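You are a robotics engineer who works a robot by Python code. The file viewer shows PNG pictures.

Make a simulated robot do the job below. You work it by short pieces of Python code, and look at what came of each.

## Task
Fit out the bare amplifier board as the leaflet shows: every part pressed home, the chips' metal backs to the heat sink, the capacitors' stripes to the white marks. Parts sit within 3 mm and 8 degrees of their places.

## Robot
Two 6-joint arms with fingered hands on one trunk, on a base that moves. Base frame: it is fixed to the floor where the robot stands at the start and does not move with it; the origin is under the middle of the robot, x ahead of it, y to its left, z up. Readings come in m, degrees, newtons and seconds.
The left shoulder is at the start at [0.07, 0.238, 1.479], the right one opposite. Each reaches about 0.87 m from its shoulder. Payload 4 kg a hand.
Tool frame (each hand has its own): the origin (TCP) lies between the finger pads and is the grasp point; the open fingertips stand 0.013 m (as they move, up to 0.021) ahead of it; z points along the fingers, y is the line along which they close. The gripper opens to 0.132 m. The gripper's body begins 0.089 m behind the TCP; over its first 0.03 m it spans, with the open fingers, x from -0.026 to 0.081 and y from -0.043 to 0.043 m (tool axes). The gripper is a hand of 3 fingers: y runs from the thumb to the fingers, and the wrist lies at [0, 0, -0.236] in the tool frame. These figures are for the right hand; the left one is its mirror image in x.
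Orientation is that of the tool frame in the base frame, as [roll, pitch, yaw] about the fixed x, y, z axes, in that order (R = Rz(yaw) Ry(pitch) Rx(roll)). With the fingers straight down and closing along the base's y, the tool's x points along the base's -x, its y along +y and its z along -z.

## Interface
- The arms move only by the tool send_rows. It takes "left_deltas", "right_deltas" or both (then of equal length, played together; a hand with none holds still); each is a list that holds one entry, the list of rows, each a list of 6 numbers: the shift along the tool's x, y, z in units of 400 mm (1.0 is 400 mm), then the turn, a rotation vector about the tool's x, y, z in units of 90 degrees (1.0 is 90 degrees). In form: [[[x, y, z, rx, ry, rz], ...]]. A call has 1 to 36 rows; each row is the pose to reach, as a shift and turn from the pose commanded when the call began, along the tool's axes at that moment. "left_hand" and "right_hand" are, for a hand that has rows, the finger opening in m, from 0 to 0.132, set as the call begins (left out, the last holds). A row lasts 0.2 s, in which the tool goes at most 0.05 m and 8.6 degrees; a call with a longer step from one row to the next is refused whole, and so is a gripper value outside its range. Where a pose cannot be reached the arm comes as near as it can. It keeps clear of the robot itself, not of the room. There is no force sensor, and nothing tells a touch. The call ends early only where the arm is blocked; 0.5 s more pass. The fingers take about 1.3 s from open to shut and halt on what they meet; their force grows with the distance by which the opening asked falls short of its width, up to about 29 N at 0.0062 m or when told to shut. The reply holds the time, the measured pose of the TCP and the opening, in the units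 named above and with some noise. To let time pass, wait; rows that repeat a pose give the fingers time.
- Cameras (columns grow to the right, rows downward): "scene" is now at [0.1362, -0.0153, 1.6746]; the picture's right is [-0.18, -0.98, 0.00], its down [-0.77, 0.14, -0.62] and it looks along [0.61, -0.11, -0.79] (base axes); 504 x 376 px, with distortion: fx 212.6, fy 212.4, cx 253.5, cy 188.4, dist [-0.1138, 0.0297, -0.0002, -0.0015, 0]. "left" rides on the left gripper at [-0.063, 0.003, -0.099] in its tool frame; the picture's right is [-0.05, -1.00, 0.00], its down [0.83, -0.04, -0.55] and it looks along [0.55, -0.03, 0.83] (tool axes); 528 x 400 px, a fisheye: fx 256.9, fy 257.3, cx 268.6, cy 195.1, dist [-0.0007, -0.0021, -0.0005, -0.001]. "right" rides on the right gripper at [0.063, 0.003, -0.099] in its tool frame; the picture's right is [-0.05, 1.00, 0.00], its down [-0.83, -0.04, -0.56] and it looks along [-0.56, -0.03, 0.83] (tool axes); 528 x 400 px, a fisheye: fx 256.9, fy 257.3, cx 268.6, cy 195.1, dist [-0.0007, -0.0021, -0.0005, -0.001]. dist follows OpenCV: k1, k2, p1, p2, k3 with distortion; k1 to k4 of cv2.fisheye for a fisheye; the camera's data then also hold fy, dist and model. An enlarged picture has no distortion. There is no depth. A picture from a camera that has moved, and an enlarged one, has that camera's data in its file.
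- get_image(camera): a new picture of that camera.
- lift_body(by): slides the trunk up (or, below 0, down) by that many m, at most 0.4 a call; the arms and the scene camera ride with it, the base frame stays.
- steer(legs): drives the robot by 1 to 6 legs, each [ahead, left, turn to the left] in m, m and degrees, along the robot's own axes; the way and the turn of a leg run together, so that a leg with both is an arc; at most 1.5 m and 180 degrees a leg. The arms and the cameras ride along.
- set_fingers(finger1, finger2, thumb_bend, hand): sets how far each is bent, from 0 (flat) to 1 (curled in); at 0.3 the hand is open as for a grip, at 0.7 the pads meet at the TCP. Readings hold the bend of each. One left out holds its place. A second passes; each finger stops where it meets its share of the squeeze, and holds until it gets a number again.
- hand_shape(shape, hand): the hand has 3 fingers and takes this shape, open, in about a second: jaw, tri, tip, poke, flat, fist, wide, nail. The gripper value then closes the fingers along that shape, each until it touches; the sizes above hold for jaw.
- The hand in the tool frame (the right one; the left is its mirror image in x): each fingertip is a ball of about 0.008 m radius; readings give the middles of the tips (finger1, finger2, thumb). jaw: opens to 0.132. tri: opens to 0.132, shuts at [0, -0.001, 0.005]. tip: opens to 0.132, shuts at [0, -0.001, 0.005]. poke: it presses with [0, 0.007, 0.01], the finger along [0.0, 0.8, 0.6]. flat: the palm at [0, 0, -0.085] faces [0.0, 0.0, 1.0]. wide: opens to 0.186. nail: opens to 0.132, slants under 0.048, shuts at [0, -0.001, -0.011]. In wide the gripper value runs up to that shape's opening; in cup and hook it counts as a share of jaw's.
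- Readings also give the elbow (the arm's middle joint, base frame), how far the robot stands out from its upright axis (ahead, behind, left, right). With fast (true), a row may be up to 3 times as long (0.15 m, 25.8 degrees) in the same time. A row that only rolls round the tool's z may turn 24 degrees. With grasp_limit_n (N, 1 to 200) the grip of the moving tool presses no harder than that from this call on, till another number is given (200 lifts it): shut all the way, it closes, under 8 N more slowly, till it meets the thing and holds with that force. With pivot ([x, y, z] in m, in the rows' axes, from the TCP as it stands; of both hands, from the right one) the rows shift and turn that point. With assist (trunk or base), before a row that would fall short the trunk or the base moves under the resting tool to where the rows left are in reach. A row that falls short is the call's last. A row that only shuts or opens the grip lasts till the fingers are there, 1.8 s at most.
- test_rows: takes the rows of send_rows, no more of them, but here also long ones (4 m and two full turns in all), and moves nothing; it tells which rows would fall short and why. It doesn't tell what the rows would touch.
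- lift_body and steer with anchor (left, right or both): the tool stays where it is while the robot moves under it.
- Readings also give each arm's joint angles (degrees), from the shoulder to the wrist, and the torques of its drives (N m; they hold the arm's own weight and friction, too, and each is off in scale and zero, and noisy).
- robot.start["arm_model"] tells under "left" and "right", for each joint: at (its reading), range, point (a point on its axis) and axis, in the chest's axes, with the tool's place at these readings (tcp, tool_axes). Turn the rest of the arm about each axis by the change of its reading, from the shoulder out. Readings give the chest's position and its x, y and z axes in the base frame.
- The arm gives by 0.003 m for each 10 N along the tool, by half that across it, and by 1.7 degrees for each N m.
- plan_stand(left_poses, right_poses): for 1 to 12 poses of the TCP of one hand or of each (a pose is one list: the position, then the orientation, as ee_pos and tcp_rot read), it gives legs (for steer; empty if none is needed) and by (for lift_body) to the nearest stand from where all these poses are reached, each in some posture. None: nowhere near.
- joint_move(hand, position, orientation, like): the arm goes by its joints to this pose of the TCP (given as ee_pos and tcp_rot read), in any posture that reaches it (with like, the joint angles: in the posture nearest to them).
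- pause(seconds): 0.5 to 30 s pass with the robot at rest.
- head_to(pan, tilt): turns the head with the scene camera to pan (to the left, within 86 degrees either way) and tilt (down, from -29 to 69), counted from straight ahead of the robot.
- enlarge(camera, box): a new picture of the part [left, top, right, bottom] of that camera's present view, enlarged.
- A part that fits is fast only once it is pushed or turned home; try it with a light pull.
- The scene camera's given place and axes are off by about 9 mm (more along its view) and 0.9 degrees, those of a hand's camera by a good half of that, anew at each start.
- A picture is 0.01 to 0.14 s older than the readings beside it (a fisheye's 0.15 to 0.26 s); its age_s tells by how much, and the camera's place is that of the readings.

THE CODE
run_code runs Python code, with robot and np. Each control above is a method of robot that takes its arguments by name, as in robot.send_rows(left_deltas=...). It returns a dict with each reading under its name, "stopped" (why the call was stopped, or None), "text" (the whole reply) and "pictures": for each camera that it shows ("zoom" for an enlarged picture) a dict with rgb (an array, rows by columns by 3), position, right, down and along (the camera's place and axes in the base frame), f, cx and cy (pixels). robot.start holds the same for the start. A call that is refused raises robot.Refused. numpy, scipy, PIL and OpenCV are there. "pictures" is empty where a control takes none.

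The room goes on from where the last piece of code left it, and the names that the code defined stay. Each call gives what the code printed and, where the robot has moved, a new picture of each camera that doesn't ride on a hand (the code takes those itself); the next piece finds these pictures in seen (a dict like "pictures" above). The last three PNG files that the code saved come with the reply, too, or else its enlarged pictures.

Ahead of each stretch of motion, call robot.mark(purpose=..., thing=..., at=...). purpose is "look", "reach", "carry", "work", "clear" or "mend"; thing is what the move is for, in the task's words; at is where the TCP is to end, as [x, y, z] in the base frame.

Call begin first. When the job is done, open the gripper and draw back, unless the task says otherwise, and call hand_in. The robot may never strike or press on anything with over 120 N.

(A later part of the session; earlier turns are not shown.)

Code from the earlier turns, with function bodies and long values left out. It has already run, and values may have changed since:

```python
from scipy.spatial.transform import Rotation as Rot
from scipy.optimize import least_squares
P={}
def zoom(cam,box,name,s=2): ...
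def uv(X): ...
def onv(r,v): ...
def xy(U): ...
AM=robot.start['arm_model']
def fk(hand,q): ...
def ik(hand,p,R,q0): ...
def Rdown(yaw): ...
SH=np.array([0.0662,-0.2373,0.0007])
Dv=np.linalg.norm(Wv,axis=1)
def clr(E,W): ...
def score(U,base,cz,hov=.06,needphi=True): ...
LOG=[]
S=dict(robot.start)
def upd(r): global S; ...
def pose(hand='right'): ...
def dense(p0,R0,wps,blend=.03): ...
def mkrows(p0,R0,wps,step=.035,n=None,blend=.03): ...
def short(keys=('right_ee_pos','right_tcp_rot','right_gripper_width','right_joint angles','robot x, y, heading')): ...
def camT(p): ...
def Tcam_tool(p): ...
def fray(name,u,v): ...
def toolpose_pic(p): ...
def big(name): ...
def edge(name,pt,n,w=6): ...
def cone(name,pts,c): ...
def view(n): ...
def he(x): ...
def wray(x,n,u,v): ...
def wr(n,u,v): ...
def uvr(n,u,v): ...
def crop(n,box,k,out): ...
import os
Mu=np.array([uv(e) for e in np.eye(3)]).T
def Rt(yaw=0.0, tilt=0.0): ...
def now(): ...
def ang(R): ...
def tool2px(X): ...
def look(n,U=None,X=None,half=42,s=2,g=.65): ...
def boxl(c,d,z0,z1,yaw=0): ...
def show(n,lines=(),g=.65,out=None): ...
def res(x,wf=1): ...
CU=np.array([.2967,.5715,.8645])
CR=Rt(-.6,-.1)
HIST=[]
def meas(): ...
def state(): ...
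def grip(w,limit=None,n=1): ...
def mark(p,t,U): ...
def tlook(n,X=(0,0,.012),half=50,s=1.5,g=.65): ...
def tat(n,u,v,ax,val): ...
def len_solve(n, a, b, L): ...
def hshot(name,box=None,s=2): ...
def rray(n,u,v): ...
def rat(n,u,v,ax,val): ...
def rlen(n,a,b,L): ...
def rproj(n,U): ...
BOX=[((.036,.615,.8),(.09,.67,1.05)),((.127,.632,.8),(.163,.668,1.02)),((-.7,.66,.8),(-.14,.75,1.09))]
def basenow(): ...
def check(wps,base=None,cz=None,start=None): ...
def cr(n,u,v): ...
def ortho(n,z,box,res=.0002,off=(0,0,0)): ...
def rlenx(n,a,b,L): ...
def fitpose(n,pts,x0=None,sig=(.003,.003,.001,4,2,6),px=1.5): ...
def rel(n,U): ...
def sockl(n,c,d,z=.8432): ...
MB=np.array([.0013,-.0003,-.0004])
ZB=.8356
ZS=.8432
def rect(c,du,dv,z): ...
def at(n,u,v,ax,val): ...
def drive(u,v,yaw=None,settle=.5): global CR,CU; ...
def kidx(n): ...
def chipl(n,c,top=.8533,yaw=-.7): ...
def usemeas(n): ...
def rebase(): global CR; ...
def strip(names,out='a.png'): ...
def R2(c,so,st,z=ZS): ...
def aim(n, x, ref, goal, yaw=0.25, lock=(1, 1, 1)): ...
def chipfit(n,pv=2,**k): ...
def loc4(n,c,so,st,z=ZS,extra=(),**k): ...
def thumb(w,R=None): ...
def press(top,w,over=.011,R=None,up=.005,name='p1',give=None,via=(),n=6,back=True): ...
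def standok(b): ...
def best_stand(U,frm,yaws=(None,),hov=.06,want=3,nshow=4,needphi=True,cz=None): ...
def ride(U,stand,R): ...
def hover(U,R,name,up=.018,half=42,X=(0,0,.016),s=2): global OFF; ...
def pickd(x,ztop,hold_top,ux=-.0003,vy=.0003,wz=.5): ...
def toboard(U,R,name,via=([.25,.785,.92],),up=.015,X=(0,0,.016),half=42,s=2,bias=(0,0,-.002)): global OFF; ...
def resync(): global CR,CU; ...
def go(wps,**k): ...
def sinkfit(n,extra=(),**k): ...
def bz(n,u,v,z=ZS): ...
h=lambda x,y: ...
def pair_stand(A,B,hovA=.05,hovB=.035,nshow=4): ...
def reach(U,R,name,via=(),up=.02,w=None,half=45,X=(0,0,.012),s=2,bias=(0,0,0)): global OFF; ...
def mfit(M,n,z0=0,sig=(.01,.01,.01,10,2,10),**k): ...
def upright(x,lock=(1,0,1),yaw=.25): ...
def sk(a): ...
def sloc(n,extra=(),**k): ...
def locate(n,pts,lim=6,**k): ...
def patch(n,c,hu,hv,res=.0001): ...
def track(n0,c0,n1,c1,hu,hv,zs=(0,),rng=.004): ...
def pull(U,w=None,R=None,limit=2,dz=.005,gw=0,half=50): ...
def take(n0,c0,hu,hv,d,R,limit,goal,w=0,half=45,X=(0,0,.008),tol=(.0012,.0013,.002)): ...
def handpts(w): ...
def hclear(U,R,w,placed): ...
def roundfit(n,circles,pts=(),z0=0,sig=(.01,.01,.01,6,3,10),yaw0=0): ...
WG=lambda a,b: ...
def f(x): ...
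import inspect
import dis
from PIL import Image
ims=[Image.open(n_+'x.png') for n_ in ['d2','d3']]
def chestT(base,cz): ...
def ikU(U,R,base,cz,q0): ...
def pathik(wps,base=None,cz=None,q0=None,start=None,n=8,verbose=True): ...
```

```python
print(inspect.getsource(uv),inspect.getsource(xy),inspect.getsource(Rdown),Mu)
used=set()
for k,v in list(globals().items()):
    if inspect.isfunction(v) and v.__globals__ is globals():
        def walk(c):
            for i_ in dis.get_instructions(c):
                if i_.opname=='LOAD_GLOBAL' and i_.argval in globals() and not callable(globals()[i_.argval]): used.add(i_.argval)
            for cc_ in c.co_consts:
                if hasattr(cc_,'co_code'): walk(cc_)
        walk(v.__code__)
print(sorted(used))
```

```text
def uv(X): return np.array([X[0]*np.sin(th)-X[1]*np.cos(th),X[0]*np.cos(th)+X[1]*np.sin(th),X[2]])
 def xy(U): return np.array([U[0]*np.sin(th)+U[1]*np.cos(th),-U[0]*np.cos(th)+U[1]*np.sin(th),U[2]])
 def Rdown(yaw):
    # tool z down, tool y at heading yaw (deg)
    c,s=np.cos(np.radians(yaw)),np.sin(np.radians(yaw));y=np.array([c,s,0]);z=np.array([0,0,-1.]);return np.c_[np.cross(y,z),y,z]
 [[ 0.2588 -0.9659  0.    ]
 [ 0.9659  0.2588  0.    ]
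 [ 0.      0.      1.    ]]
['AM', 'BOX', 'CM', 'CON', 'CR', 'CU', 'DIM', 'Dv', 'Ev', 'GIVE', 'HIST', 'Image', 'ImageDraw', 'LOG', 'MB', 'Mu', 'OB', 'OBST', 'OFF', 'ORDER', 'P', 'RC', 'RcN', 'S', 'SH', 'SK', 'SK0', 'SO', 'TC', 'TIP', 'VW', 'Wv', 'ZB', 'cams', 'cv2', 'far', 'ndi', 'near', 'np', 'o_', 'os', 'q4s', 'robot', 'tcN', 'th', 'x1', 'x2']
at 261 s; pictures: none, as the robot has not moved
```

```python
th=np.radians(15)
def uv(X): return Mu@np.array(X,float)
def xy(U): return Mu.T@np.array(U,float)
print(np.abs(Mu-np.array([[np.sin(th),-np.cos(th),0],[np.cos(th),np.sin(th),0],[0,0,1]])).max(),basenow(),ang(CR))
for b in [basenow(),(-.08,.187,24.7),(-.08,.21,10),(-.12,.21,10)]:
  for t1 in (45,):
    print('base',b,'t1',t1)
    pathik([((-.052,.815,.885),Rt(-90,t1)),((-.052,.838,.859),Rt(-90,t1)),((-.052,.84,.93),Rt(-90,10)),((.25,.785,.93),Rt(-90,0)),((.42,.62,.92),Rt(-90,-25)),((.4215,.5745,.852),Rt(-90,t1-90)),((.4215,.59,.90),Rt(-60,-20)),((.4215,.5735,.868),Rt(0,0))],base=np.array(b))
```

```text
0.0 [-0.0315  0.1872 24.7   ] [-0. -1.  0.]
base [-0.0315  0.1872 24.7   ] t1 45
 at [-0.052  0.815  0.885] q [  2. -10.   0.  89. -33. -51. -57.] err 0.0 clr 0.028 elbow [0.086 0.364 1.077]
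 at [-0.052  0.838  0.859] q [  6.  -8.   0.  79. -33. -47. -53.] err 0.0 clr 0.022 elbow [0.089 0.392 1.079]
 at [-0.052  0.84   0.93 ] q [ 29.  -0.   0.  74.  -4. -93. -66.] err 0.0 clr 0.041 elbow [0.08  0.513 1.124]
 at [0.25  0.785 0.93 ] q [  3.  48.   0.  88.  48. -92. -67.] err 0.0 clr 0.153 elbow [0.354 0.486 1.178]
 at [0.42 0.62 0.92] q [-39.  82.   0.  81.  95. -75. -80.] err 0.0 clr 0.244 elbow [0.446 0.476 1.335]
 at [0.422 0.574 0.852] q [  -1.   48.    0.   50.   50. -108.  -97.] err 0.0 clr 0.205 elbow [0.36  0.473 1.175]
 at [0.422 0.59  0.9  ] q [ -55.   90.    0.   84.  105.  -57. -110.] err 12.7 clr 0.231 elbow [0.439 0.499 1.366]
 at [0.422 0.574 0.868] q [ -66.   88.    0.   91.   88.  -30. -154.] err 41.6 clr 0.212 elbow [0.445 0.486 1.359]
 min [ -66.  -10.    0.   50.  -33. -108. -154.] max [ 35.  90.   0.  92. 105. -30. -53.] maxstep 17.0 err 41.6 clr 0.007
base (-0.08, 0.187, 24.7) t1 45
 at [-0.052  0.815  0.885] q [ -2.  -3.   0.  94. -25. -52. -58.] err 0.0 clr 0.029 elbow [0.081 0.361 1.07 ]
 at [-0.052  0.838  0.859] q [  3.  -1.   0.  84. -25. -47. -55.] err 0.0 clr 0.024 elbow [0.08  0.387 1.072]
 at [-0.052  0.84   0.93 ] q [ 25.   6.   0.  79.   2. -95. -67.] err 0.0 clr 0.035 elbow [0.07  0.511 1.115]
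 at [0.25  0.785 0.93 ] q [ -1.  55.   0.  85.  55. -86. -70.] err 0.0 clr 0.154 elbow [0.335 0.482 1.207]
 at [0.42 0.62 0.92] q [-39.  81.   0.  72.  96. -76. -89.] err 0.0 clr 0.244 elbow [0.398 0.473 1.332]
 at [0.422 0.574 0.852] q [   6.   49.    0.   34.   44. -104. -108.] err 0.0 clr 0.171 elbow [0.304 0.498 1.184]
 at [0.422 0.59  0.9  ] q [ -58.   90.    0.   76.  112.  -57. -121.] err 11.8 clr 0.235 elbow [0.391 0.497 1.365]
 at [0.422 0.574 0.868] q [ -66.   85.    0.   80.  110.  -32. -182.] err 41.9 clr 0.23 elbow [0.402 0.473 1.353]
 min [ -66.   -3.    0.   34.  -25. -104. -182.] max [ 31.  90.   0.  94. 112. -32. -55.] maxstep 20.0 err 41.9 clr 0.006
base (-0.08, 0.21, 10) t1 45
 at [-0.052  0.815  0.885] q [  2. -21.   0.  85. -33. -44. -73.] err 0.0 clr 0.037 elbow [0.023 0.342 1.092]
 at [-0.052  0.838  0.859] q [  8. -17.   0.  75. -33. -40. -67.] err 0.0 clr 0.034 elbow [0.035 0.373 1.092]
 at [-0.052  0.84   0.93 ] q [ 32. -13.   0.  66. -14. -89. -75.] err 0.0 clr 0.059 elbow [0.037 0.495 1.142]
 at [0.25  0.785 0.93 ] q [  20.   27.    0.   79.   26. -101.  -85.] err 0.0 clr 0.122 elbow [0.264 0.47  1.134]
 at [0.42 0.62 0.92] q [   5.   50.    0.   72.   48. -109.  -94.] err 0.0 clr 0.237 elbow [0.375 0.411 1.188]
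 at [0.422 0.574 0.852] q [  26.   35.    0.   32.   18. -109. -112.] err 0.0 clr 0.165 elbow [0.299 0.49  1.168]
 at [0.422 0.59  0.9  ] q [  -9.   57.    0.   81.   59.  -96. -118.] err 0.0 clr 0.236 elbow [0.406 0.368 1.214]
 at [0.422 0.574 0.868] q [ -47.   81.    0.   95.   76.  -44. -163.] err 0.0 clr 0.236 elbow [0.456 0.36  1.336]
 min [ -47.  -21.    0.   32.  -33. -113. -163.] max [ 41.  81.   0.  95.  76. -40. -67.] maxstep 17.0 err 0.0 clr 0.019
base (-0.12, 0.21, 10) t1 45
 at [-0.052  0.815  0.885] q [  1. -15.   0.  89. -26. -46. -76.] err 0.0 clr 0.038 elbow [0.012 0.339 1.082]
 at [-0.052  0.838  0.859] q [  6. -13.   0.  79. -26. -41. -71.] err 0.0 clr 0.036 elbow [0.022 0.368 1.083]
 at [-0.052  0.84   0.93 ] q [ 30.  -9.   0.  71. -10. -91. -77.] err 0.0 clr 0.056 elbow [0.022 0.492 1.131]
 at [0.25  0.785 0.93 ] q [ 20.  32.   0.  76.  30. -98. -87.] err 0.0 clr 0.123 elbow [0.249 0.469 1.146]
 at [0.42 0.62 0.92] q [   8.   52.    0.   64.   47. -106. -101.] err 0.0 clr 0.233 elbow [0.339 0.42  1.198]
 at [0.422 0.574 0.852] q [  37.   37.    0.   11.   11.  -97. -119.] err 5.3 clr 0.153 elbow [0.261 0.53  1.206]
 at [0.422 0.59  0.9  ] q [  -8.   59.    0.   73.   60.  -94. -125.] err 0.0 clr 0.235 elbow [0.37  0.374 1.222]
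 at [0.422 0.574 0.868] q [ -50.   84.    0.   88.   86.  -40. -173.] err 0.0 clr 0.236 elbow [0.417 0.369 1.347]
 min [ -50.  -15.    0.   11.  -26. -109. -173.] max [ 38.  84.   0.  89.  86. -40. -71.] maxstep 16.0 err 5.3 clr 0.019
at 261 s; pictures: none, as the robot has not moved
```

```python
def qmarg(q):
    rg=np.array(AM['right']['range']);m=np.minimum(q-rg[:,0],rg[:,1]-q);m[2]=99;m[3]=min(m[3],(q[3]-15));return m.min()
out=[]
for cz in (1.39,1.44,1.48):
  for yy in (24.7,15,5):
    for u_ in (-.03,.03,.09,.15,.21,.27):
      for v_ in (.187,.14,.09):
        b=np.array([u_,v_,yy])
        if not standok(b): continue
        qa,ea,E,W=ikU((.4215,.5745,.852),Rt(-90,-45),b,cz,[0,45,0,60,40,-105,-90])
        qb,eb,E,W=ikU((.4215,.5735,.868),Rt(-90,0),b,cz,[-20,50,0,95,50,-70,-70])
        qc,ec,E,W=ikU((.4215,.58,.90),Rt(-90,-45),b,cz,qa)
        if max(ea,eb,ec)<.1: out.append((round(min(qmarg(qa),qmarg(qb),qmarg(qc)),1),cz,b,qa.round(0),qb.round(0)))
out.sort(key=lambda t:-t[0])
for o in out[:8]: print(o)
print()
for o in [o for o in out if o[1]==1.39][:12]: print(o)
```

```text
(np.float64(4.6), 1.48, array([ 0.09 ,  0.187, 24.7  ]), array([  12.,   30.,    0.,   36.,   33., -101.,  -94.]), array([-39.,  48.,   0.,  98.,  43., -57., -58.]))
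(np.float64(3.1), 1.44, array([ 0.03 ,  0.187, 24.7  ]), array([   5.,   38.,    0.,   44.,   41., -105.,  -95.]), array([-57.,  73.,   0., 100.,  59., -38., -49.]))
(np.float64(2.1), 1.48, array([ 0.21,  0.14, 24.7 ]), array([ 31.,  19.,   0.,  17.,  22., -97., -89.]), array([-19.,  26.,   0.,  97.,  25., -78., -62.]))
(np.float64(1.5), 1.48, array([ 0.15 ,  0.187, 24.7  ]), array([  11.,   25.,    0.,   44.,   32., -105.,  -86.]), array([-33.,  37.,   0., 102.,  33., -67., -57.]))
at 261 s; pictures: none, as the robot has not moved
```

```python
for t1 in (48,52,55):
  for b in [basenow(),np.array([-.06,.2,16])]:
    print('t1',t1,b);pathik([((-.052,.83,.905),Rt(-45,15)),((-.052,.822,.878),Rt(-90,t1)),((-.052,.838,.860),Rt(-90,t1)),((-.052,.84,.90),Rt(-90,t1-15))],base=b,cz=1.39)
out=[]
for t2 in (-38,):
 for cz in (1.39,1.44,1.48):
  for yy in (24.7,15):
    for u_ in (.03,.06,.09,.12,.15,.21):
      for v_ in (.187,.16,.13):
        b=np.array([u_,v_,yy])
        if not standok(b): continue
        qa,ea,E,W=ikU((.4215,.5745,.852),Rt(-90,t2),b,cz,[0,45,0,60,40,-105,-90])
        qb,eb,E,W=ikU((.4215,.5735,.868),Rt(-90,0),b,cz,[-20,50,0,95,50,-70,-70])
        qc,ec,E,W=ikU((.4215,.5745,.872),Rt(-90,t2),b,cz,qa)
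        if max(ea,eb,ec)<.1: out.append((round(min(qmarg(qa),qmarg(qb),qmarg(qc)),1),cz,b,qa.round(0),qb.round(0)))
out.sort(key=lambda t:-t[0])
for o in out[:8]: print(o)
print()
for o in [o for o in out if o[1]==1.39][:6]: print(o)
```

```text
t1 48 [-0.0315  0.1872 24.7   ]
 at [-0.052  0.83   0.905] q [  23.   -2.    0.   77.   -8.  -87. -110.] err 0.0 clr 0.03 elbow [0.083 0.483 1.107]
 at [-0.052  0.822  0.878] q [  2. -10.   0.  86. -36. -46. -53.] err 0.0 clr 0.028 elbow [0.088 0.365 1.076]
 at [-0.052  0.838  0.86 ] q [  5.  -8.   0.  79. -37. -43. -50.] err 0.0 clr 0.025 elbow [0.089 0.385 1.078]
 at [-0.052  0.84   0.9  ] q [ 12.  -6.   0.  85. -20. -68. -63.] err 0.0 clr 0.025 elbow [0.085 0.426 1.086]
 min [   2.  -10.    0.   52.  -37.  -90. -151.] max [ 40.   2.   0.  88.   2. -43. -50.] maxstep 10.0 err 0.0 clr 0.016
t1 48 [-0.06  0.2  16.  ]
 at [-0.052  0.83   0.905] q [  25.  -10.    0.   74.  -14.  -84. -116.] err 0.0 clr 0.041 elbow [0.054 0.471 1.116]
 at [-0.052  0.822  0.878] q [  3. -16.   0.  83. -36. -42. -63.] err 0.0 clr 0.033 elbow [0.052 0.351 1.084]
 at [-0.052  0.838  0.86 ] q [  6. -14.   0.  76. -37. -39. -59.] err 0.0 clr 0.031 elbow [0.057 0.372 1.085]
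 at [-0.052  0.84   0.9  ] q [ 14. -13.   0.  82. -23. -65. -70.] err 0.0 clr 0.038 elbow [0.051 0.412 1.095]
 min [   3.  -16.    0.   44.  -37.  -88. -155.] max [ 44.  -5.   0.  85.  -3. -39. -59.] maxstep 10.0 err 0.0 clr 0.025
t1 52 [-0.0315  0.1872 24.7   ]
 at [-0.052  0.83   0.905] q [  23.   -2.    0.   77.   -8.  -87. -110.] err 0.0 clr 0.03 elbow [0.083 0.483 1.107]
 at [-0.052  0.822  0.878] q [  1. -10.   0.  85. -42. -41. -49.] err 0.0 clr 0.029 elbow [0.088 0.356 1.076]
 at [-0.052  0.838  0.86 ] q [  4.  -9.   0.  78. -43. -39. -45.] err 0.0 clr 0.027 elbow [0.09  0.377 1.077]
 at [-0.052  0.84   0.9  ] q [ 10.  -7.   0.  86. -23. -63. -62.] err 0.0 clr 0.025 elbow [0.086 0.412 1.083]
 min [   1.  -10.    0.   52.  -43.  -90. -151.] max [ 40.   2.   0.  89.   2. -39. -45.] maxstep 12.0 err 0.0 clr 0.014
t1 52 [-0.06  0.2  16.  ]
 at [-0.052  0.83   0.905] q [  25.  -10.    0.   74.  -14.  -84. -116.] err 0.0 clr 0.041 elbow [0.054 0.471 1.116]
 at [-0.052  0.822  0.878] q [  1. -16.   0.  83. -41. -36. -58.] err 0.0 clr 0.034 elbow [0.052 0.343 1.084]
 at [-0.052  0.838  0.86 ] q [  5. -14.   0.  76. -43. -34. -54.] err 0.0 clr 0.031 elbow [0.058 0.365 1.084]
 at [-0.052  0.84   0.9  ] q [ 11. -14.   0.  83. -26. -60. -70.] err 0.0 clr 0.037 elbow [0.051 0.398 1.091]
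 min [   1.  -16.    0.   44.  -43.  -88. -155.] max [ 44.  -5.   0.  86.  -3. -34. -54.] maxstep 13.0 err 0.0 clr 0.022
t1 55 [-0.0315  0.1872 24.7   ]
 at [-0.052  0.83   0.905] q [  23.   -2.    0.   77.   -8.  -87. -110.] err 0.0 clr 0.03 elbow [0.083 0.483 1.107]
 at [-0.052  0.822  0.878] q [ -0. -11.   0.  84. -47. -38. -45.] err 0.0 clr 0.031 elbow [0.088 0.351 1.076]
 at [-0.052  0.838  0.86 ] q [  3.  -9.   0.  77. -49. -35. -40.] err 0.0 clr 0.027 elbow [0.09  0.373 1.076]
 at [-0.052  0.84   0.9  ] q [  9.  -7.   0.  87. -26. -60. -61.] err 0.0 clr 0.025 elbow [0.086 0.403 1.081]
 min [  -0.  -11.    0.   52.  -49.  -90. -151.] max [ 40.   2.   0.  89.   2. -35. -40.] maxstep 14.0 err 0.0 clr 0.014
t1 55 [-0.06  0.2  16.  ]
 at [-0.052  0.83   0.905] q [  25.  -10.    0.   74.  -14.  -84. -116.] err 0.0 clr 0.041 elbow [0.054 0.471 1.116]
 at [-0.052  0.822  0.878] q [  0. -16.   0.  82. -45. -32. -54.] err 0.0 clr 0.036 elbow [0.053 0.338 1.083]
 at [-0.052  0.838  0.86 ] q [  4. -14.   0.  75. -48. -30. -48.] err 0.0 clr 0.032 elbow [0.058 0.36  1.083]
 at [-0.052  0.84   0.9  ] q [  9. -14.   0.  84. -28. -56. -69.] err 0.0 clr 0.037 elbow [0.05  0.388 1.089]
 min [   0.  -16.    0.   44.  -48.  -88. -155.] max [ 44.  -5.   0.  86.  -3. -30. -48.] maxstep 15.0 err 0.0 clr 0.021
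(np.float64(16.6), 1.48, array([ 0.03 ,  0.187, 24.7  ]), array([  3.,  37.,   0.,  44.,  41., -95., -95.]), array([-44.,  56.,   0.,  92.,  54., -47., -63.]))
(np.float64(15.6), 1.48, array([ 0.03,  0.16, 24.7 ]), array([  13.,   35.,    0.,   31.,   35.,  -93., -100.]), array([-38.,  54.,   0.,  89.,  55., -51., -67.]))
(np.float64(14.8), 1.48, array([ 0.06,  0.16, 24.7 ]), array([ 10.,  34.,   0.,  39.,  36., -96., -95.]), array([-36.,  51.,   0.,  92.,  50., -55., -63.]))
(np.float64(14.7), 1.48, array([ 0.06 ,  0.187, 24.7  ]), array([  2.,  35.,   0.,  49.,  41., -97., -91.]), array([-41.,  52.,   0.,  96.,  49., -52., -60.]))
(np.float64(13.0), 1.48, array([ 0.09 ,  0.187, 24.7  ]), array([  1.,  33.,   0.,  53.,  40., -99., -87.]), array([-39.,  48.,   0.,  98.,  43., -57., -58.]))
(np.float64(13.0), 1.48, array([ 0.09,  0.16, 24.7 ]), array([  9.,  32.,   0.,  44.,  36., -98., -91.]), array([-33.,  47.,   0.,  95.,  45., -60., -61.]))
(np.float64(13.0), 1.48, array([ 0.03 ,  0.187, 15.   ]), array([  19.,   28.,    0.,   34.,   24.,  -96., -100.]), array([-26.,  44.,   0.,  90.,  44., -65., -75.]))
(np.float64(12.8), 1.48, array([ 0.12,  0.13, 24.7 ]), array([ 19.,  28.,   0.,  34.,  30., -97., -92.]), array([-25.,  41.,   0.,  92.,  40., -67., -64.]))

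(np.float64(3.2), 1.39, array([ 0.12 ,  0.187, 24.7  ]), array([  -8.,   40.,    0.,   80.,   53., -111.,  -71.]), array([-55.,  79.,   0., 117.,  50., -48., -28.]))
(np.float64(1.0), 1.39, array([ 0.09,  0.13, 24.7 ]), array([   5.,   39.,    0.,   63.,   46., -112.,  -82.]), array([-45.,  75.,   0., 107.,  61., -51., -44.]))
(np.float64(0.8), 1.39, array([ 0.12,  0.16, 24.7 ]), array([  -2.,   38.,    0.,   74.,   49., -113.,  -75.]), array([-46.,  71.,   0., 114.,  53., -56., -38.]))
(np.float64(0.4), 1.39, array([ 0.15 ,  0.187, 24.7  ]), array([  -6.,   36.,    0.,   82.,   50., -113.,  -69.]), array([-44.,  62.,   0., 119.,  45., -64., -37.]))
at 261 s; pictures: none, as the robot has not moved
```

```python
Rp=Rt(-90,54);G=np.array([-.0505,.8369,.8585])
OFF=np.array([.003,-.005,-.0008])
W=[(np.array([-.053,.842,.918])-OFF,Rt(-45,18)),(G+[0,-.002,.034]-OFF,Rt(-86,48)),(G+[0,-.001,.026]-OFF,Rp)]
pathik(W)
print(go(W,test=True))
mark('mend','toppled capacitor',G)
go(W,grip=.036,blend=.03,hold=3)
hshot('m0',None,2);show('m0')
```

```text
at [-0.056  0.847  0.919] q [  24.   -2.    0.   77.   -9.  -85. -110.] err 0.0 clr 0.033 elbow [0.079 0.489 1.111]
 at [-0.054  0.84   0.893] q [  5.  -9.   0.  85. -34. -48. -59.] err 0.0 clr 0.027 elbow [0.086 0.381 1.078]
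 at [-0.054  0.841  0.885] q [  3.  -9.   0.  82. -43. -40. -47.] err 0.0 clr 0.029 elbow [0.088 0.371 1.077]
 min [   3.   -9.    0.   52.  -43.  -90. -151.] max [ 40.   2.   0.  87.   2. -40. -47.] maxstep 9.0 err 0.0 clr 0.02
every row is in reach
right fingertips at the last pose, as now bent (base frame): [[0.784, 0.287, 0.872], [0.798, 0.291, 0.891], [0.804, 0.242, 0.882]]
cmd [-0.0535  0.8409  0.8853] meas-cmd mm [ 2.8 -5.1  0.5] ang [-82.69  42.3   41.57] w 0.0378 q [1.9, -9.7, 0.0, 84.5, -42.7, -40.5, -48.2] t 265.7
at 266 s; pictures: scene, m0.png
```

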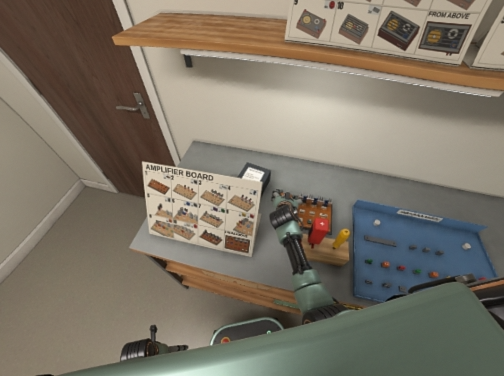

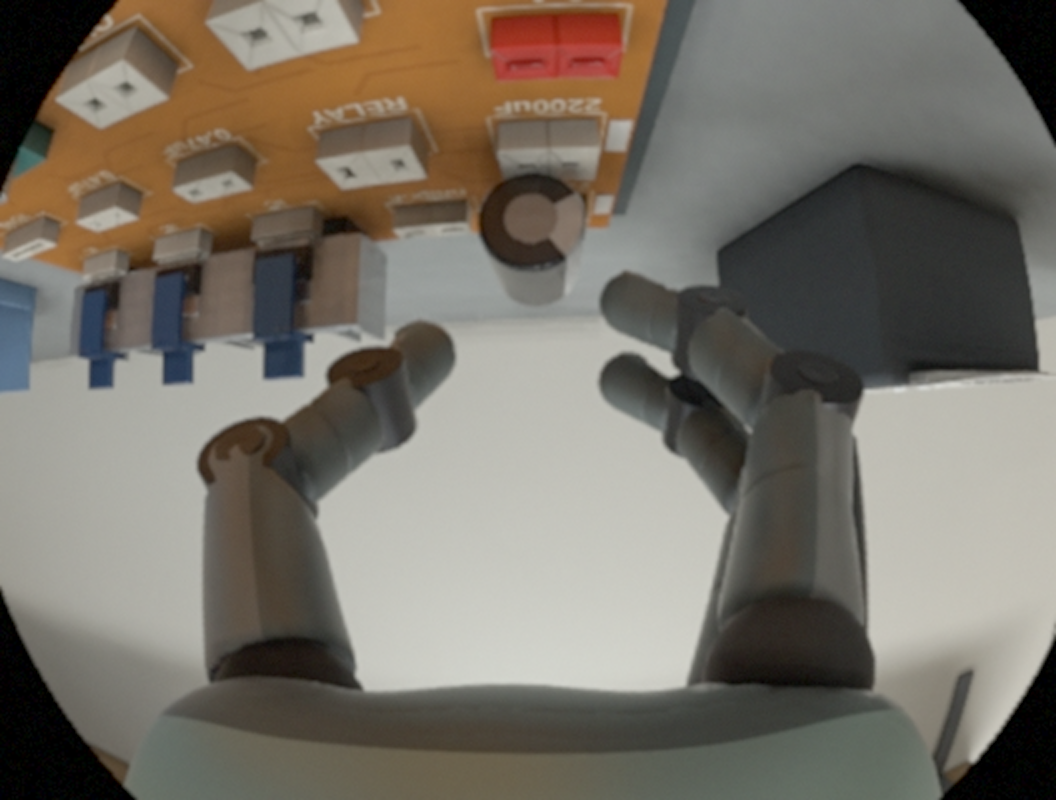

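```python
hshot('m1',[190,0,350,160],2);show('m1');usemeas('m1')
T0=meas()[0]+MB
pts={'A3c':(-.0575,.7793,.8432),'C2hR':(-.0511,.8173,.842),'C2hL':(-.0611,.8173,.842),'C2 FR':(-.04485,.8089,ZS),'C2 FL':(-.06735,.8089,ZS),'top':(-.052,.8197,.8544),'BL':(-.076,.8812,ZB),'BRfar':(-.0317,.8509,ZS)}
for k,p_ in pts.items(): print(k,rproj('m1',np.array(p_)-T0).round(0))
print(T0)
```

```text
A3c [[562. 322.]]
C2hR [[489. 643.]]
C2hL [[600. 637.]]
C2 FR [[409. 608.]]
C2 FL [[680. 595.]]
top [[504. 788.]]
BL [[689. 825.]]
BRfar [[341. 809.]]
[-0.0494  0.8355  0.8854]
at 266 s; pictures: m1.png
```

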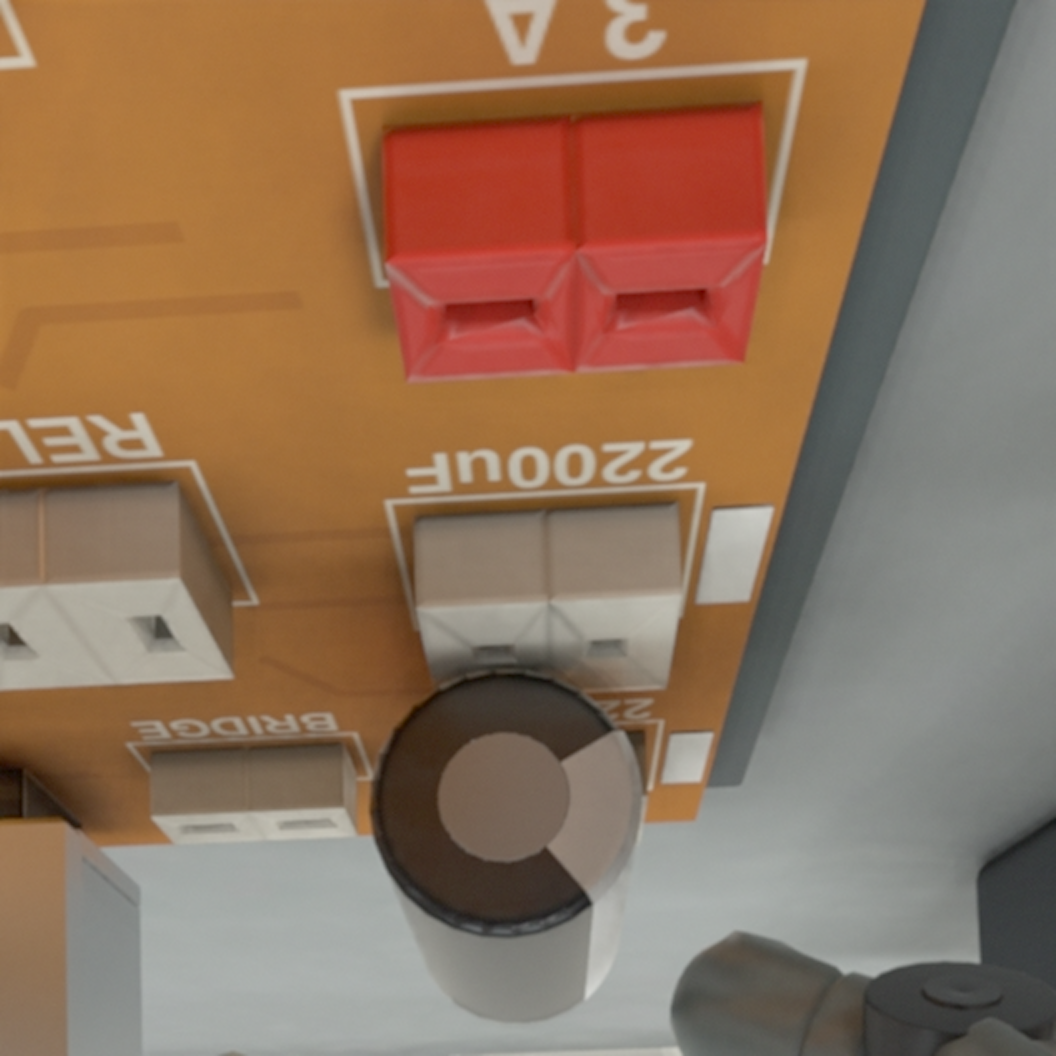

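```python
T=locate('m1',[((-.04485,.8089,ZS),(417,607)),((-.06735,.8089,ZS),(681,595)),((-.076,.8812,ZB),(696,820)),((-.0317,.8509,ZS),(345,810)),((-.0319,.8598,ZS),(356,836))],lim=8)
def rfit(n,circles,pts=(),R0=np.eye(3),p0=(0,0,0),sig=(.01,.01,.01,6,6,20)):
    # cap model (origin top centre, z up along the axis, stripe to -x) posed by rotvec*R0; position relative to the TCP, table axes
    o=rray(n,0,0)[0];C=[(np.array([rray(n,*p)[1] for p in ps]),r,z) for ps,r,z in circles];M=np.array([p[0] for p in pts],float).reshape(-1,3);I=np.array([p[1] for p in pts],float).reshape(-1,2);x0=np.r_[p0,0,0,0]
    def f(x):
        R=Rot.from_rotvec(np.radians(x[3:]))*Rot.from_matrix(R0);oo=R.inv().apply(o-x[:3]);out=[]
        for D,r,z in C:
            d=R.inv().apply(D);q=oo+d*((z-oo[2])/d[:,2])[:,None];out+=list((np.hypot(q[:,0],q[:,1])-r)/.00012)
        if len(M): out+=list(((rproj(n,R.apply(M)+x[:3])-I)/1.5).ravel())
        return np.r_[out,(x-x0)/sig]
    s=least_squares(f,x0,x_scale=[.001]*3+[1]*3);print(n,'pos mm',(s.x[:3]*1000).round(2),'rot',s.x[3:].round(2),'rms',np.sqrt((s.fun[:-6]**2).mean()).round(2));return s.x[:3],(Rot.from_rotvec(np.radians(s.x[3:]))*Rot.from_matrix(R0)).as_matrix()
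RL0=Rot.from_euler('x',90,degrees=True).as_matrix()
p_,Rc_=rfit('m1',[([(438,797),(503,732),(569,797),(503,862),(457,750),(549,843)],.0061,0),([(372,803),(503,669),(500,936),(410,710),(410,903)],.0126,-.001),([(520,1022),(450,996),(480,1014),(560,1013)],.0125,-.0375)],WG((588,897),(625,728)),RL0,(-.002,-.016,-.031),sig=(.01,.01,.01,6,20,6))
print('top centre',p_+T,'axis',Rc_[:,2],'x',Rc_[:,0])
```

```text
m1 TCP in board frame [-0.0489  0.8349  0.8858] minus reading [ 0.4 -0.6  0.4] minus cmd [ 4.6 -6.   0.5] rms 2.7
m1 pos mm [ -2.52 -15.16 -30.5 ] rot [ 0.49 12.61  0.55] rms 1.13
top centre [-0.0515  0.8197  0.8553] axis [ 0.0086 -0.9999 -0.0096] x [ 0.9758  0.0105 -0.2182]
at 266 s; pictures: none, as the robot has not moved
```

```python
OFF=T-CU;G=np.array([-.0502,.8369,.8592])
go([G-OFF+[0,0,.012],G-OFF],grip=.031,step=.01,blend=.005,hold=2)
hshot('m2',[185,85,345,245],2);show('m2');usemeas('m2')
T0=meas()[0]+MB+[.0004,-.0006,.0004];print(T0,rproj('m2',np.array([-.0515,.8197,.8553])-T0),S['right_fingertips'],S['right_joint torques'])
```

```text
cmd [-0.0548  0.8429  0.8587] meas-cmd mm [ 2.  -6.4 -1.5] ang [-82.6   42.34  41.57] w 0.0325 q [3.3, -9.0, 0.0, 77.7, -46.8, -36.8, -42.0] t 267.2
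[-0.0511  0.8356  0.8572] [[518.2375 586.5206]] [[0.0119, 0.0233, 0.0046], [-0.012, 0.0237, 0.0056], [0.0, -0.025, 0.004]] [6.03, -2.76, 0.11, 6.15, -0.2, 0.59, 0.0]
at 267 s; pictures: scene, m2.png
```

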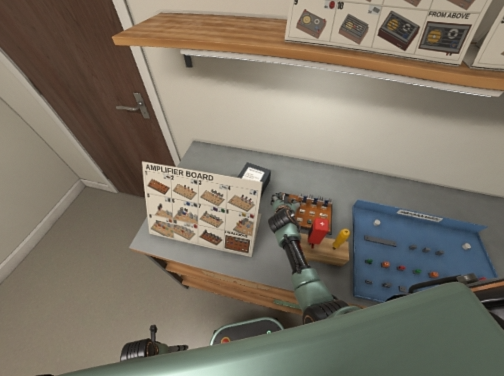

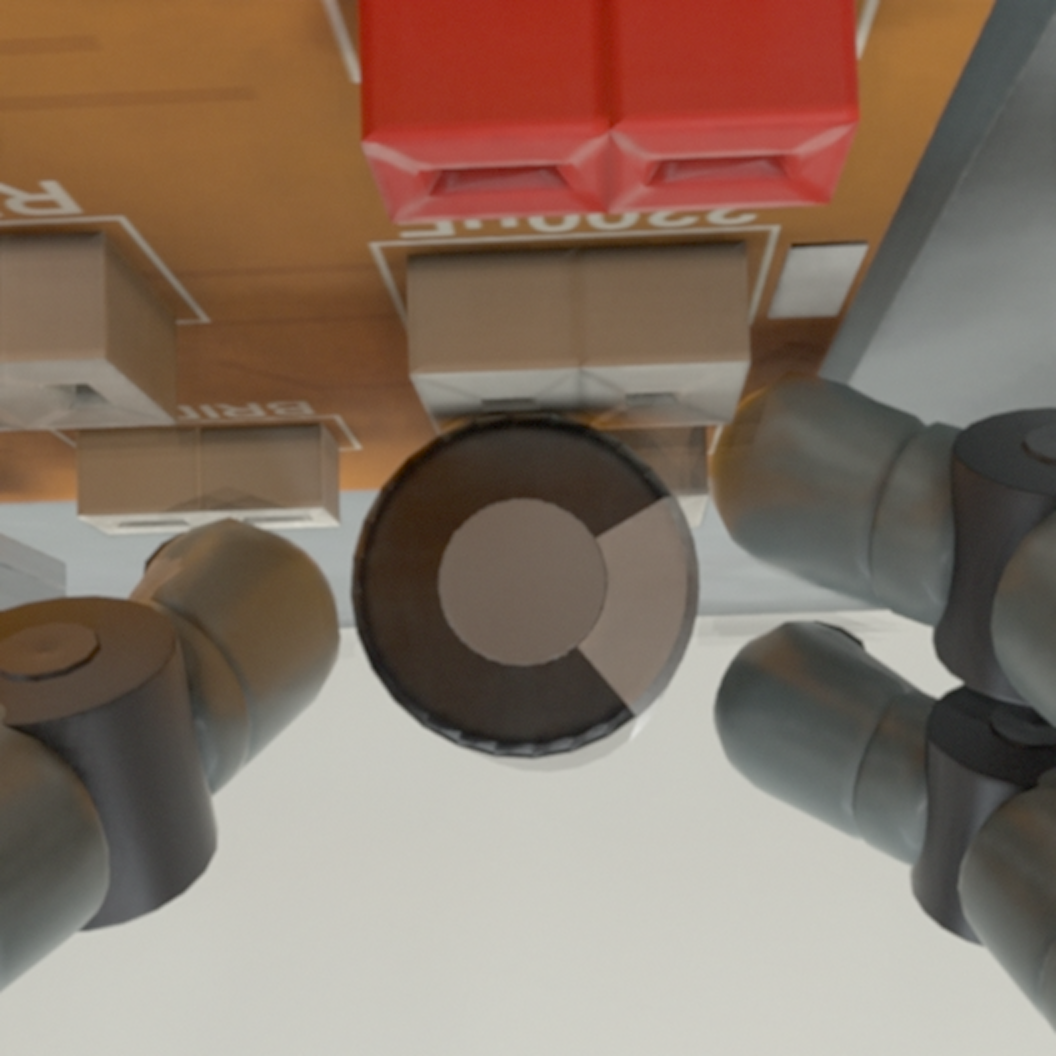

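```python
go([CU+[.0005,.0018,.002]],n=1,hold=1)
grip(.0165,limit=8,n=2)
hshot('m3',[185,85,345,245],2);show('m3');usemeas('m3');print(S['right_joint torques'])
```

```text
cmd [-0.0543  0.8447  0.8607] meas-cmd mm [ 2.9 -5.4 -0.1] ang [-82.64  42.14  41.67] w 0.0325 q [3.5, -8.8, 0.0, 78.0, -46.1, -37.0, -42.5] t 267.7
cmd [-0.0543  0.8447  0.8607] meas-cmd mm [ 3.2 -5.5 -0.4] ang [-82.6   42.18  41.62] w 0.0205 q [3.5, -8.8, 0.0, 78.0, -46.1, -37.0, -42.5] t 268.9
tips [[0.0119, 0.0165, 0.0055], [-0.0123, 0.0163, 0.0056], [-0.0002, -0.0183, 0.0029]] [0.65, 0.65, 0.64]
[6.57, -2.09, 0.21, 6.06, -0.34, 0.68, 0.03]
at 269 s; pictures: scene, m3.png
```

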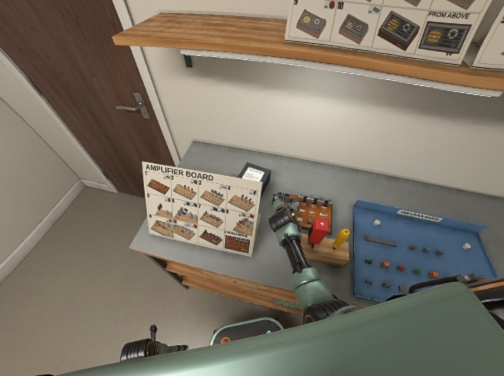

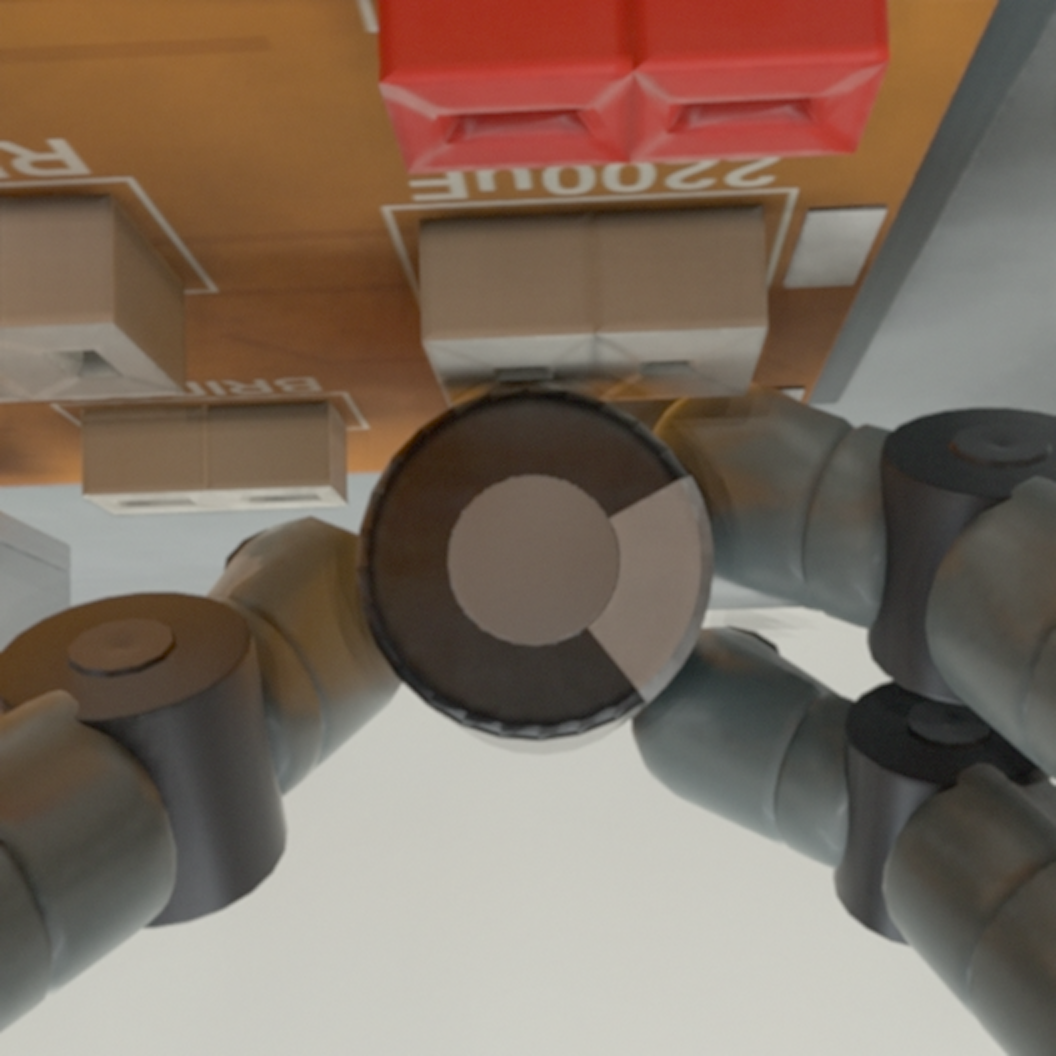

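```python
p3,R3=rfit('m3',[([(447,560),(533,474),(620,560),(533,646),(472,499),(590,625)],.0061,0),([(358,566),(535,389),(535,738),(410,441),(410,690)],.0126,-.001),([(545,753),(505,745),(585,745)],.0125,-.0375)],WG((648,700),(692,477)),Rc_,(-.001,-.018,-.003),sig=(.01,.01,.01,1,3,1))
Rh=Mu@P['m3']['CR'];print('in tool',Rh.T@p3,Rh.T@R3);PH,RH=Rh.T@p3,Rh.T@R3
W=[(CU+[0,0,.025],CR),(np.array([-.056,.845,.93]),Rt(-90,15)),(np.array([.0,.825,.945]),Rt(-90,0)),(np.array([.22,.77,.94]),Rt(-88,-12))]
pathik(W)
mark('mend','toppled capacitor to its tray holder',[.4215,.5715,.852])
go(W,blend=.03,hold=1)
hshot('m4',[185,85,345,245],2);show('m4');usemeas('m4')
```

```text
m3 pos mm [ -1.8  -18.97  -3.27] rot [-1.23  0.84 -1.24] rms 1.02
in tool [ 0.0138  0.0018 -0.0134] [[ 0.2013 -0.788   0.5818]
 [-0.971  -0.2389  0.0124]
 [ 0.1292 -0.5674 -0.8132]]
 at [-0.054  0.845  0.886] q [  4.  -9.   0.  82. -43. -40. -47.] err 0.0 clr 0.029 elbow [0.087 0.375 1.077]
 at [-0.056  0.845  0.93 ] q [ 26.  -1.   0.  77.  -8. -89. -66.] err 0.0 clr 0.038 elbow [0.078 0.499 1.117]
 at [0.    0.825 0.945] q [  30.    8.    0.   75.    7. -105.  -67.] err 0.0 clr 0.044 elbow [0.117 0.535 1.131]
 at [0.22 0.77 0.94] q [  13.   40.    0.   81.   43. -108.  -72.] err 0.0 clr 0.137 elbow [0.305 0.514 1.158]
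 min [   4.   -9.    0.   75.  -46. -110.  -72.] max [ 30.  40.   0.  86.  43. -37. -42.] maxstep 7.0 err 0.0 clr 0.025
cmd [0.22 0.77 0.94] meas-cmd mm [ 1.1 -5.8  3.2] ang [-87.91  -9.38  -9.77] w 0.0184 q [12.1, 40.7, 0.0, 83.5, 44.1, -108.6, -70.5] t 273.7
at 274 s; pictures: scene, m4.png
```

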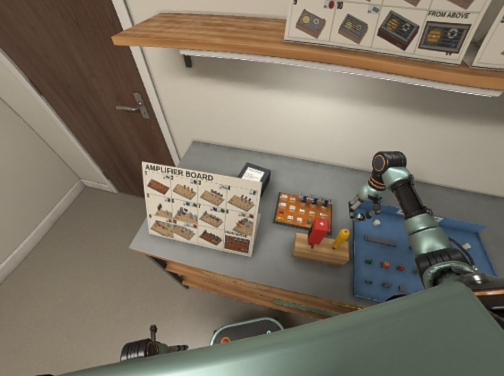

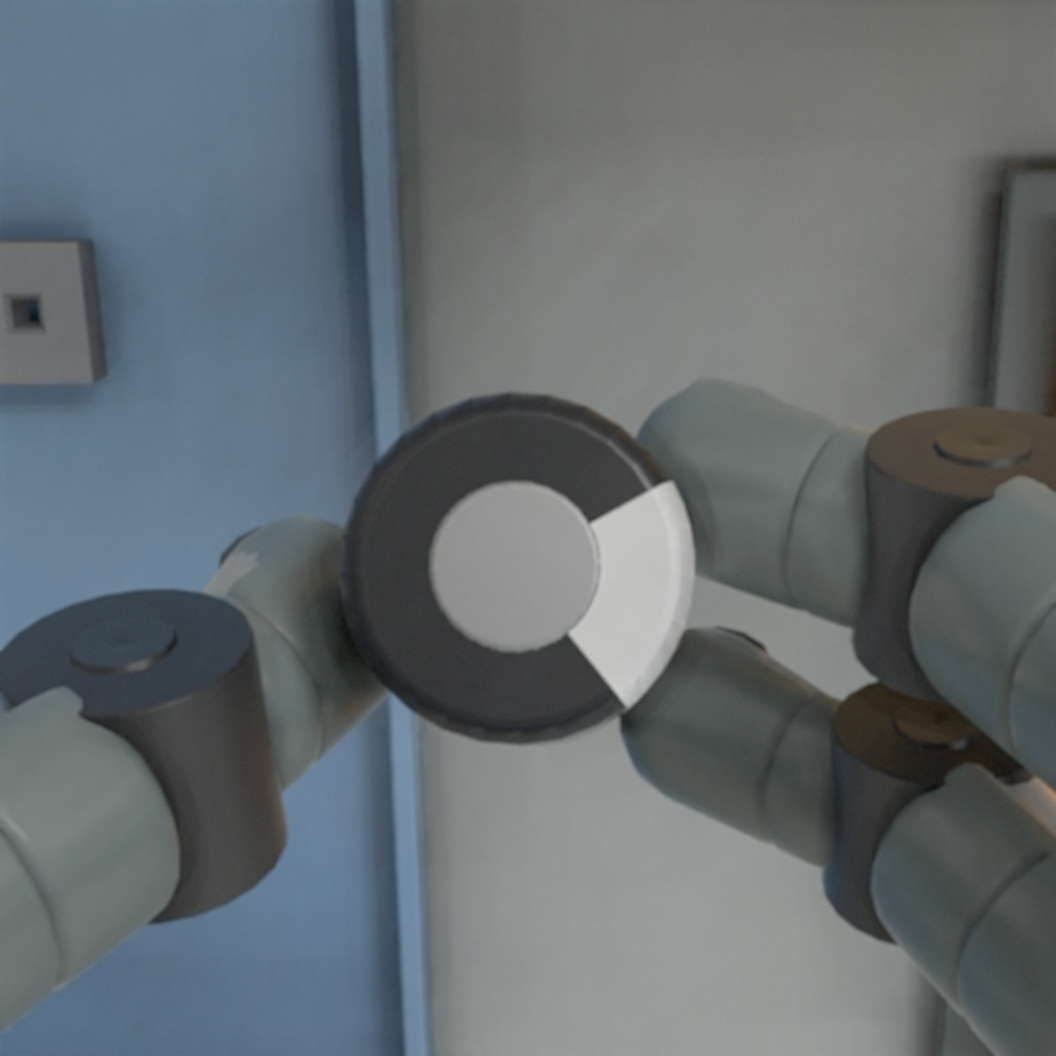

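```python
zoom('scene',[335,185,395,245],'sc1',2)
Rh=Mu@P['m4']['CR']
p4,R4=rfit('m4',[([(429,566),(515,480),(600,566),(515,652),(454,505),(570,632)],.0061,0),([(340,572),(517,391),(517,744),(392,443),(392,696)],.0126,-.001)],WG((626,709),(673,481)),Rh@RH,Rh@PH,sig=(.01,.01,.01,3,3,3))
print(Rh.T@p4,(Rh.T@R4).round(3))
```

```text
m4 pos mm [ -0.15 -10.53  16.6 ] rot [-0.48  1.04 -0.19] rms 0.74
[ 0.0138  0.0004 -0.014 ] [[ 0.202 -0.793  0.575]
 [-0.969 -0.249 -0.003]
 [ 0.146 -0.557 -0.818]]
at 274 s; pictures: sc1.png
```

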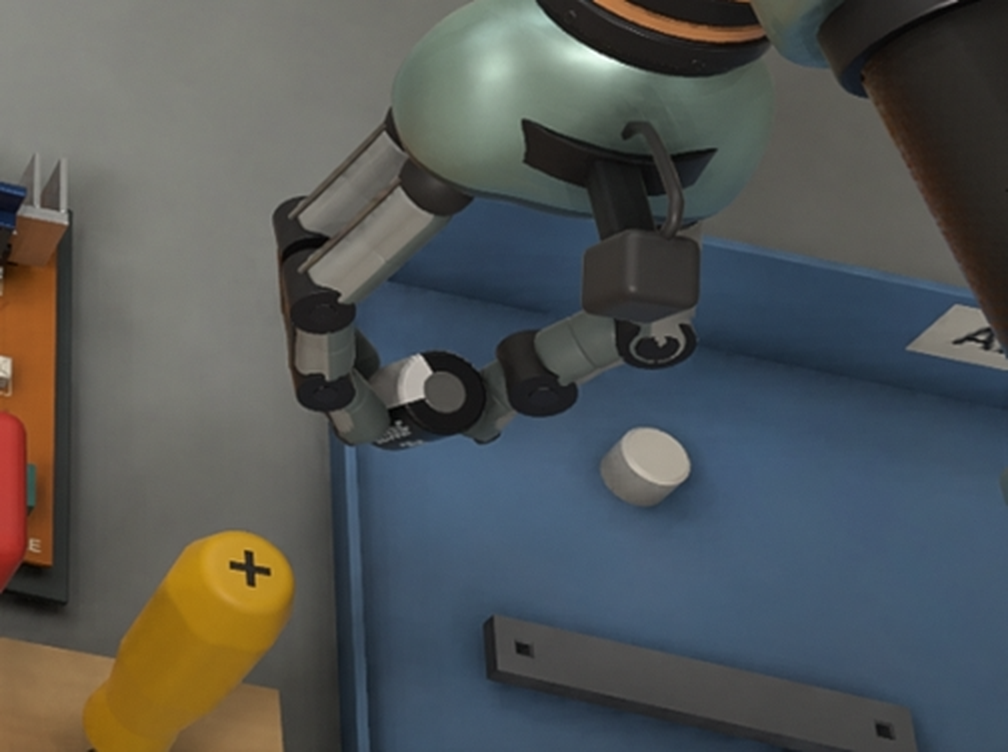

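```python
PH,RH=Rh.T@p4,Rh.T@R4
RH=Rot.from_euler('y',-2,degrees=True).as_matrix()@RH;print(RH[:,2])
Rtab=Rot.from_euler('z',-.7,degrees=True).as_matrix()@RH.T;Rg=Mu.T@Rtab
Ug=np.array([.4215,.5715,.870])-Rtab@PH;print(Ug,Rtab[:,2],Rtab[:,1])
out=[]
for cz in (1.39,1.44,1.48):
  for yy in (24.7,15):
    for u_ in (-.031,.03,.06,.09,.12,.15,.21):
      for v_ in (.187,.16,.13):
        b=np.array([u_,v_,yy])
        if not standok(b): continue
        qa,ea,E,W=ikU(Ug,Rg,b,cz,[0,45,0,60,40,-105,-90])
        qb,eb,E,W=ikU((.4215,.5735,.868),Rt(-90,0),b,cz,[-20,50,0,95,50,-70,-70])
        qc,ec,E,W=ikU(Ug+[0,0,.025],Rg,b,cz,qa)
        if max(ea,eb,ec)<.1: out.append((round(min(qmarg(qa),qmarg(qb),qmarg(qc)),1),cz,b,qa.round(0),qb.round(0)))
out.sort(key=lambda t:-t[0])
for c_ in (1.48,1.44,1.39):
    for o in [o for o in out if o[1]==c_][:4]: print(o)
```

```text
[ 0.6036 -0.0032 -0.7973]
[0.4214 0.5741 0.8505] [ 0.1455 -0.5858 -0.7973] [-0.9715 -0.237  -0.0032]
(np.float64(18.2), 1.48, array([-0.031,  0.187, 24.7  ]), array([   2.,   39.,    0.,   41.,   35.,  -91., -109.]), array([-48.,  61.,   0.,  84.,  67., -40., -73.]))
(np.float64(15.9), 1.48, array([-0.031,  0.187, 15.   ]), array([  19.,   30.,    0.,   31.,   17.,  -91., -114.]), array([-28.,  50.,   0.,  83.,  54., -58., -81.]))
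(np.float64(15.1), 1.48, array([ 0.03 ,  0.187, 24.7  ]), array([  -1.,   35.,    0.,   53.,   34.,  -96., -101.]), array([-44.,  56.,   0.,  92.,  54., -47., -63.]))
(np.float64(15.1), 1.48, array([ 0.03,  0.16, 24.7 ]), array([   7.,   34.,    0.,   43.,   29.,  -95., -105.]), array([-38.,  54.,   0.,  89.,  55., -51., -67.]))
(np.float64(14.5), 1.44, array([-0.031,  0.13 , 24.7  ]), array([  14.,   40.,    0.,   34.,   30.,  -95., -113.]), array([-45.,  69.,   0.,  84.,  75., -43., -74.]))
(np.float64(9.8), 1.44, array([-0.031,  0.16 , 15.   ]), array([  19.,   32.,    0.,   39.,   18.,  -99., -113.]), array([-27.,  57.,   0.,  87.,  58., -61., -78.]))
(np.float64(9.7), 1.44, array([-0.031,  0.16 , 24.7  ]), array([   2.,   42.,    0.,   48.,   37.,  -97., -108.]), array([-56.,  75.,   0.,  89.,  77., -34., -68.]))
(np.float64(9.5), 1.44, array([ 0.03,  0.16, 24.7 ]), array([   0.,   38.,    0.,   58.,   36., -102.,  -99.]), array([-49.,  68.,   0.,  97.,  62., -44., -56.]))
(np.float64(2.5), 1.39, array([-0.031,  0.13 , 15.   ]), array([  21.,   34.,    0.,   45.,   19., -107., -113.]), array([-27.,  65.,   0.,  91.,  65., -63., -74.]))
(np.float64(0.9), 1.39, array([-0.031,  0.16 , 15.   ]), array([  12.,   37.,    0.,   57.,   25., -110., -109.]), array([-40.,  75.,   0.,  96.,  70., -52., -68.]))
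at 274 s; pictures: none, as the robot has not moved
```

```python
z0=S['chest position'][2];upd(robot.lift_body(by=.09));print(z0,S['chest position'],S['trunk travel left (down, up)'] if 'trunk travel left (down, up)' in S else '')
CU=CU+[0,0,.09];state()
OFF=meas()[0]+MB-CU
W=[(np.array([.38,.66,.94]),Rt(-82,-25)),(Ug+[0,.032,.03]-OFF,Rg)]
pathik(W);print(go(W,test=True))
```

```text
1.3896 [0.175, 0.0802, 1.4773] [-0.926, 0.014]
cmd [0.22 0.77 1.03] meas-cmd mm [ 1.8 -5.8  2. ] ang [-87.87  -9.39  -9.77] w 0.0184 q [12.0, 40.9, 0.0, 83.7, 44.3, -108.8, -70.3] t 275.4
 at [0.38 0.66 0.94] q [ -4.  51.   0.  65.  57. -95. -94.] err 0.0 clr 0.227 elbow [0.376 0.467 1.276]
 at [0.418 0.612 0.879] q [   8.   40.    0.   40.   33.  -95. -110.] err 0.0 clr 0.186 elbow [0.317 0.493 1.24 ]
 min [  -4.   40.    0.   40.   33. -106. -110.] max [ 10.  51.   0.  81.  57. -95. -74.] maxstep 4.0 err 0.0 clr 0.186
every row is in reach
right fingertips at the last pose, as now bent (base frame): [[0.676, -0.241, 0.887], [0.693, -0.233, 0.872], [0.702, -0.267, 0.881]]
at 275 s; pictures: scene
```

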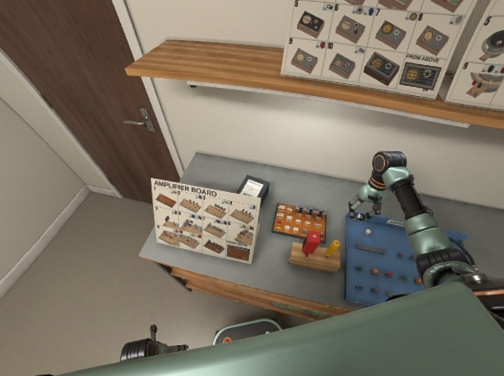

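```python
go(W,blend=.05,hold=3)
hshot('m5',[165,15,365,215],2);show('m5');usemeas('m5');print(S['chest position'],S['right_joint torques'])
```

```text
cmd [0.4183 0.6122 0.8789] meas-cmd mm [ 3.5 -6.   5.9] ang [-73.43 -24.17 -32.11] w 0.0184 q [3.8, 41.6, 0.0, 45.6, 35.5, -96.8, -108.2] t 278.3
[0.1758, 0.0794, 1.4764] [3.69, 15.11, 0.28, 3.22, -0.13, -0.9, 0.08]
at 278 s; pictures: scene, m5.png
```

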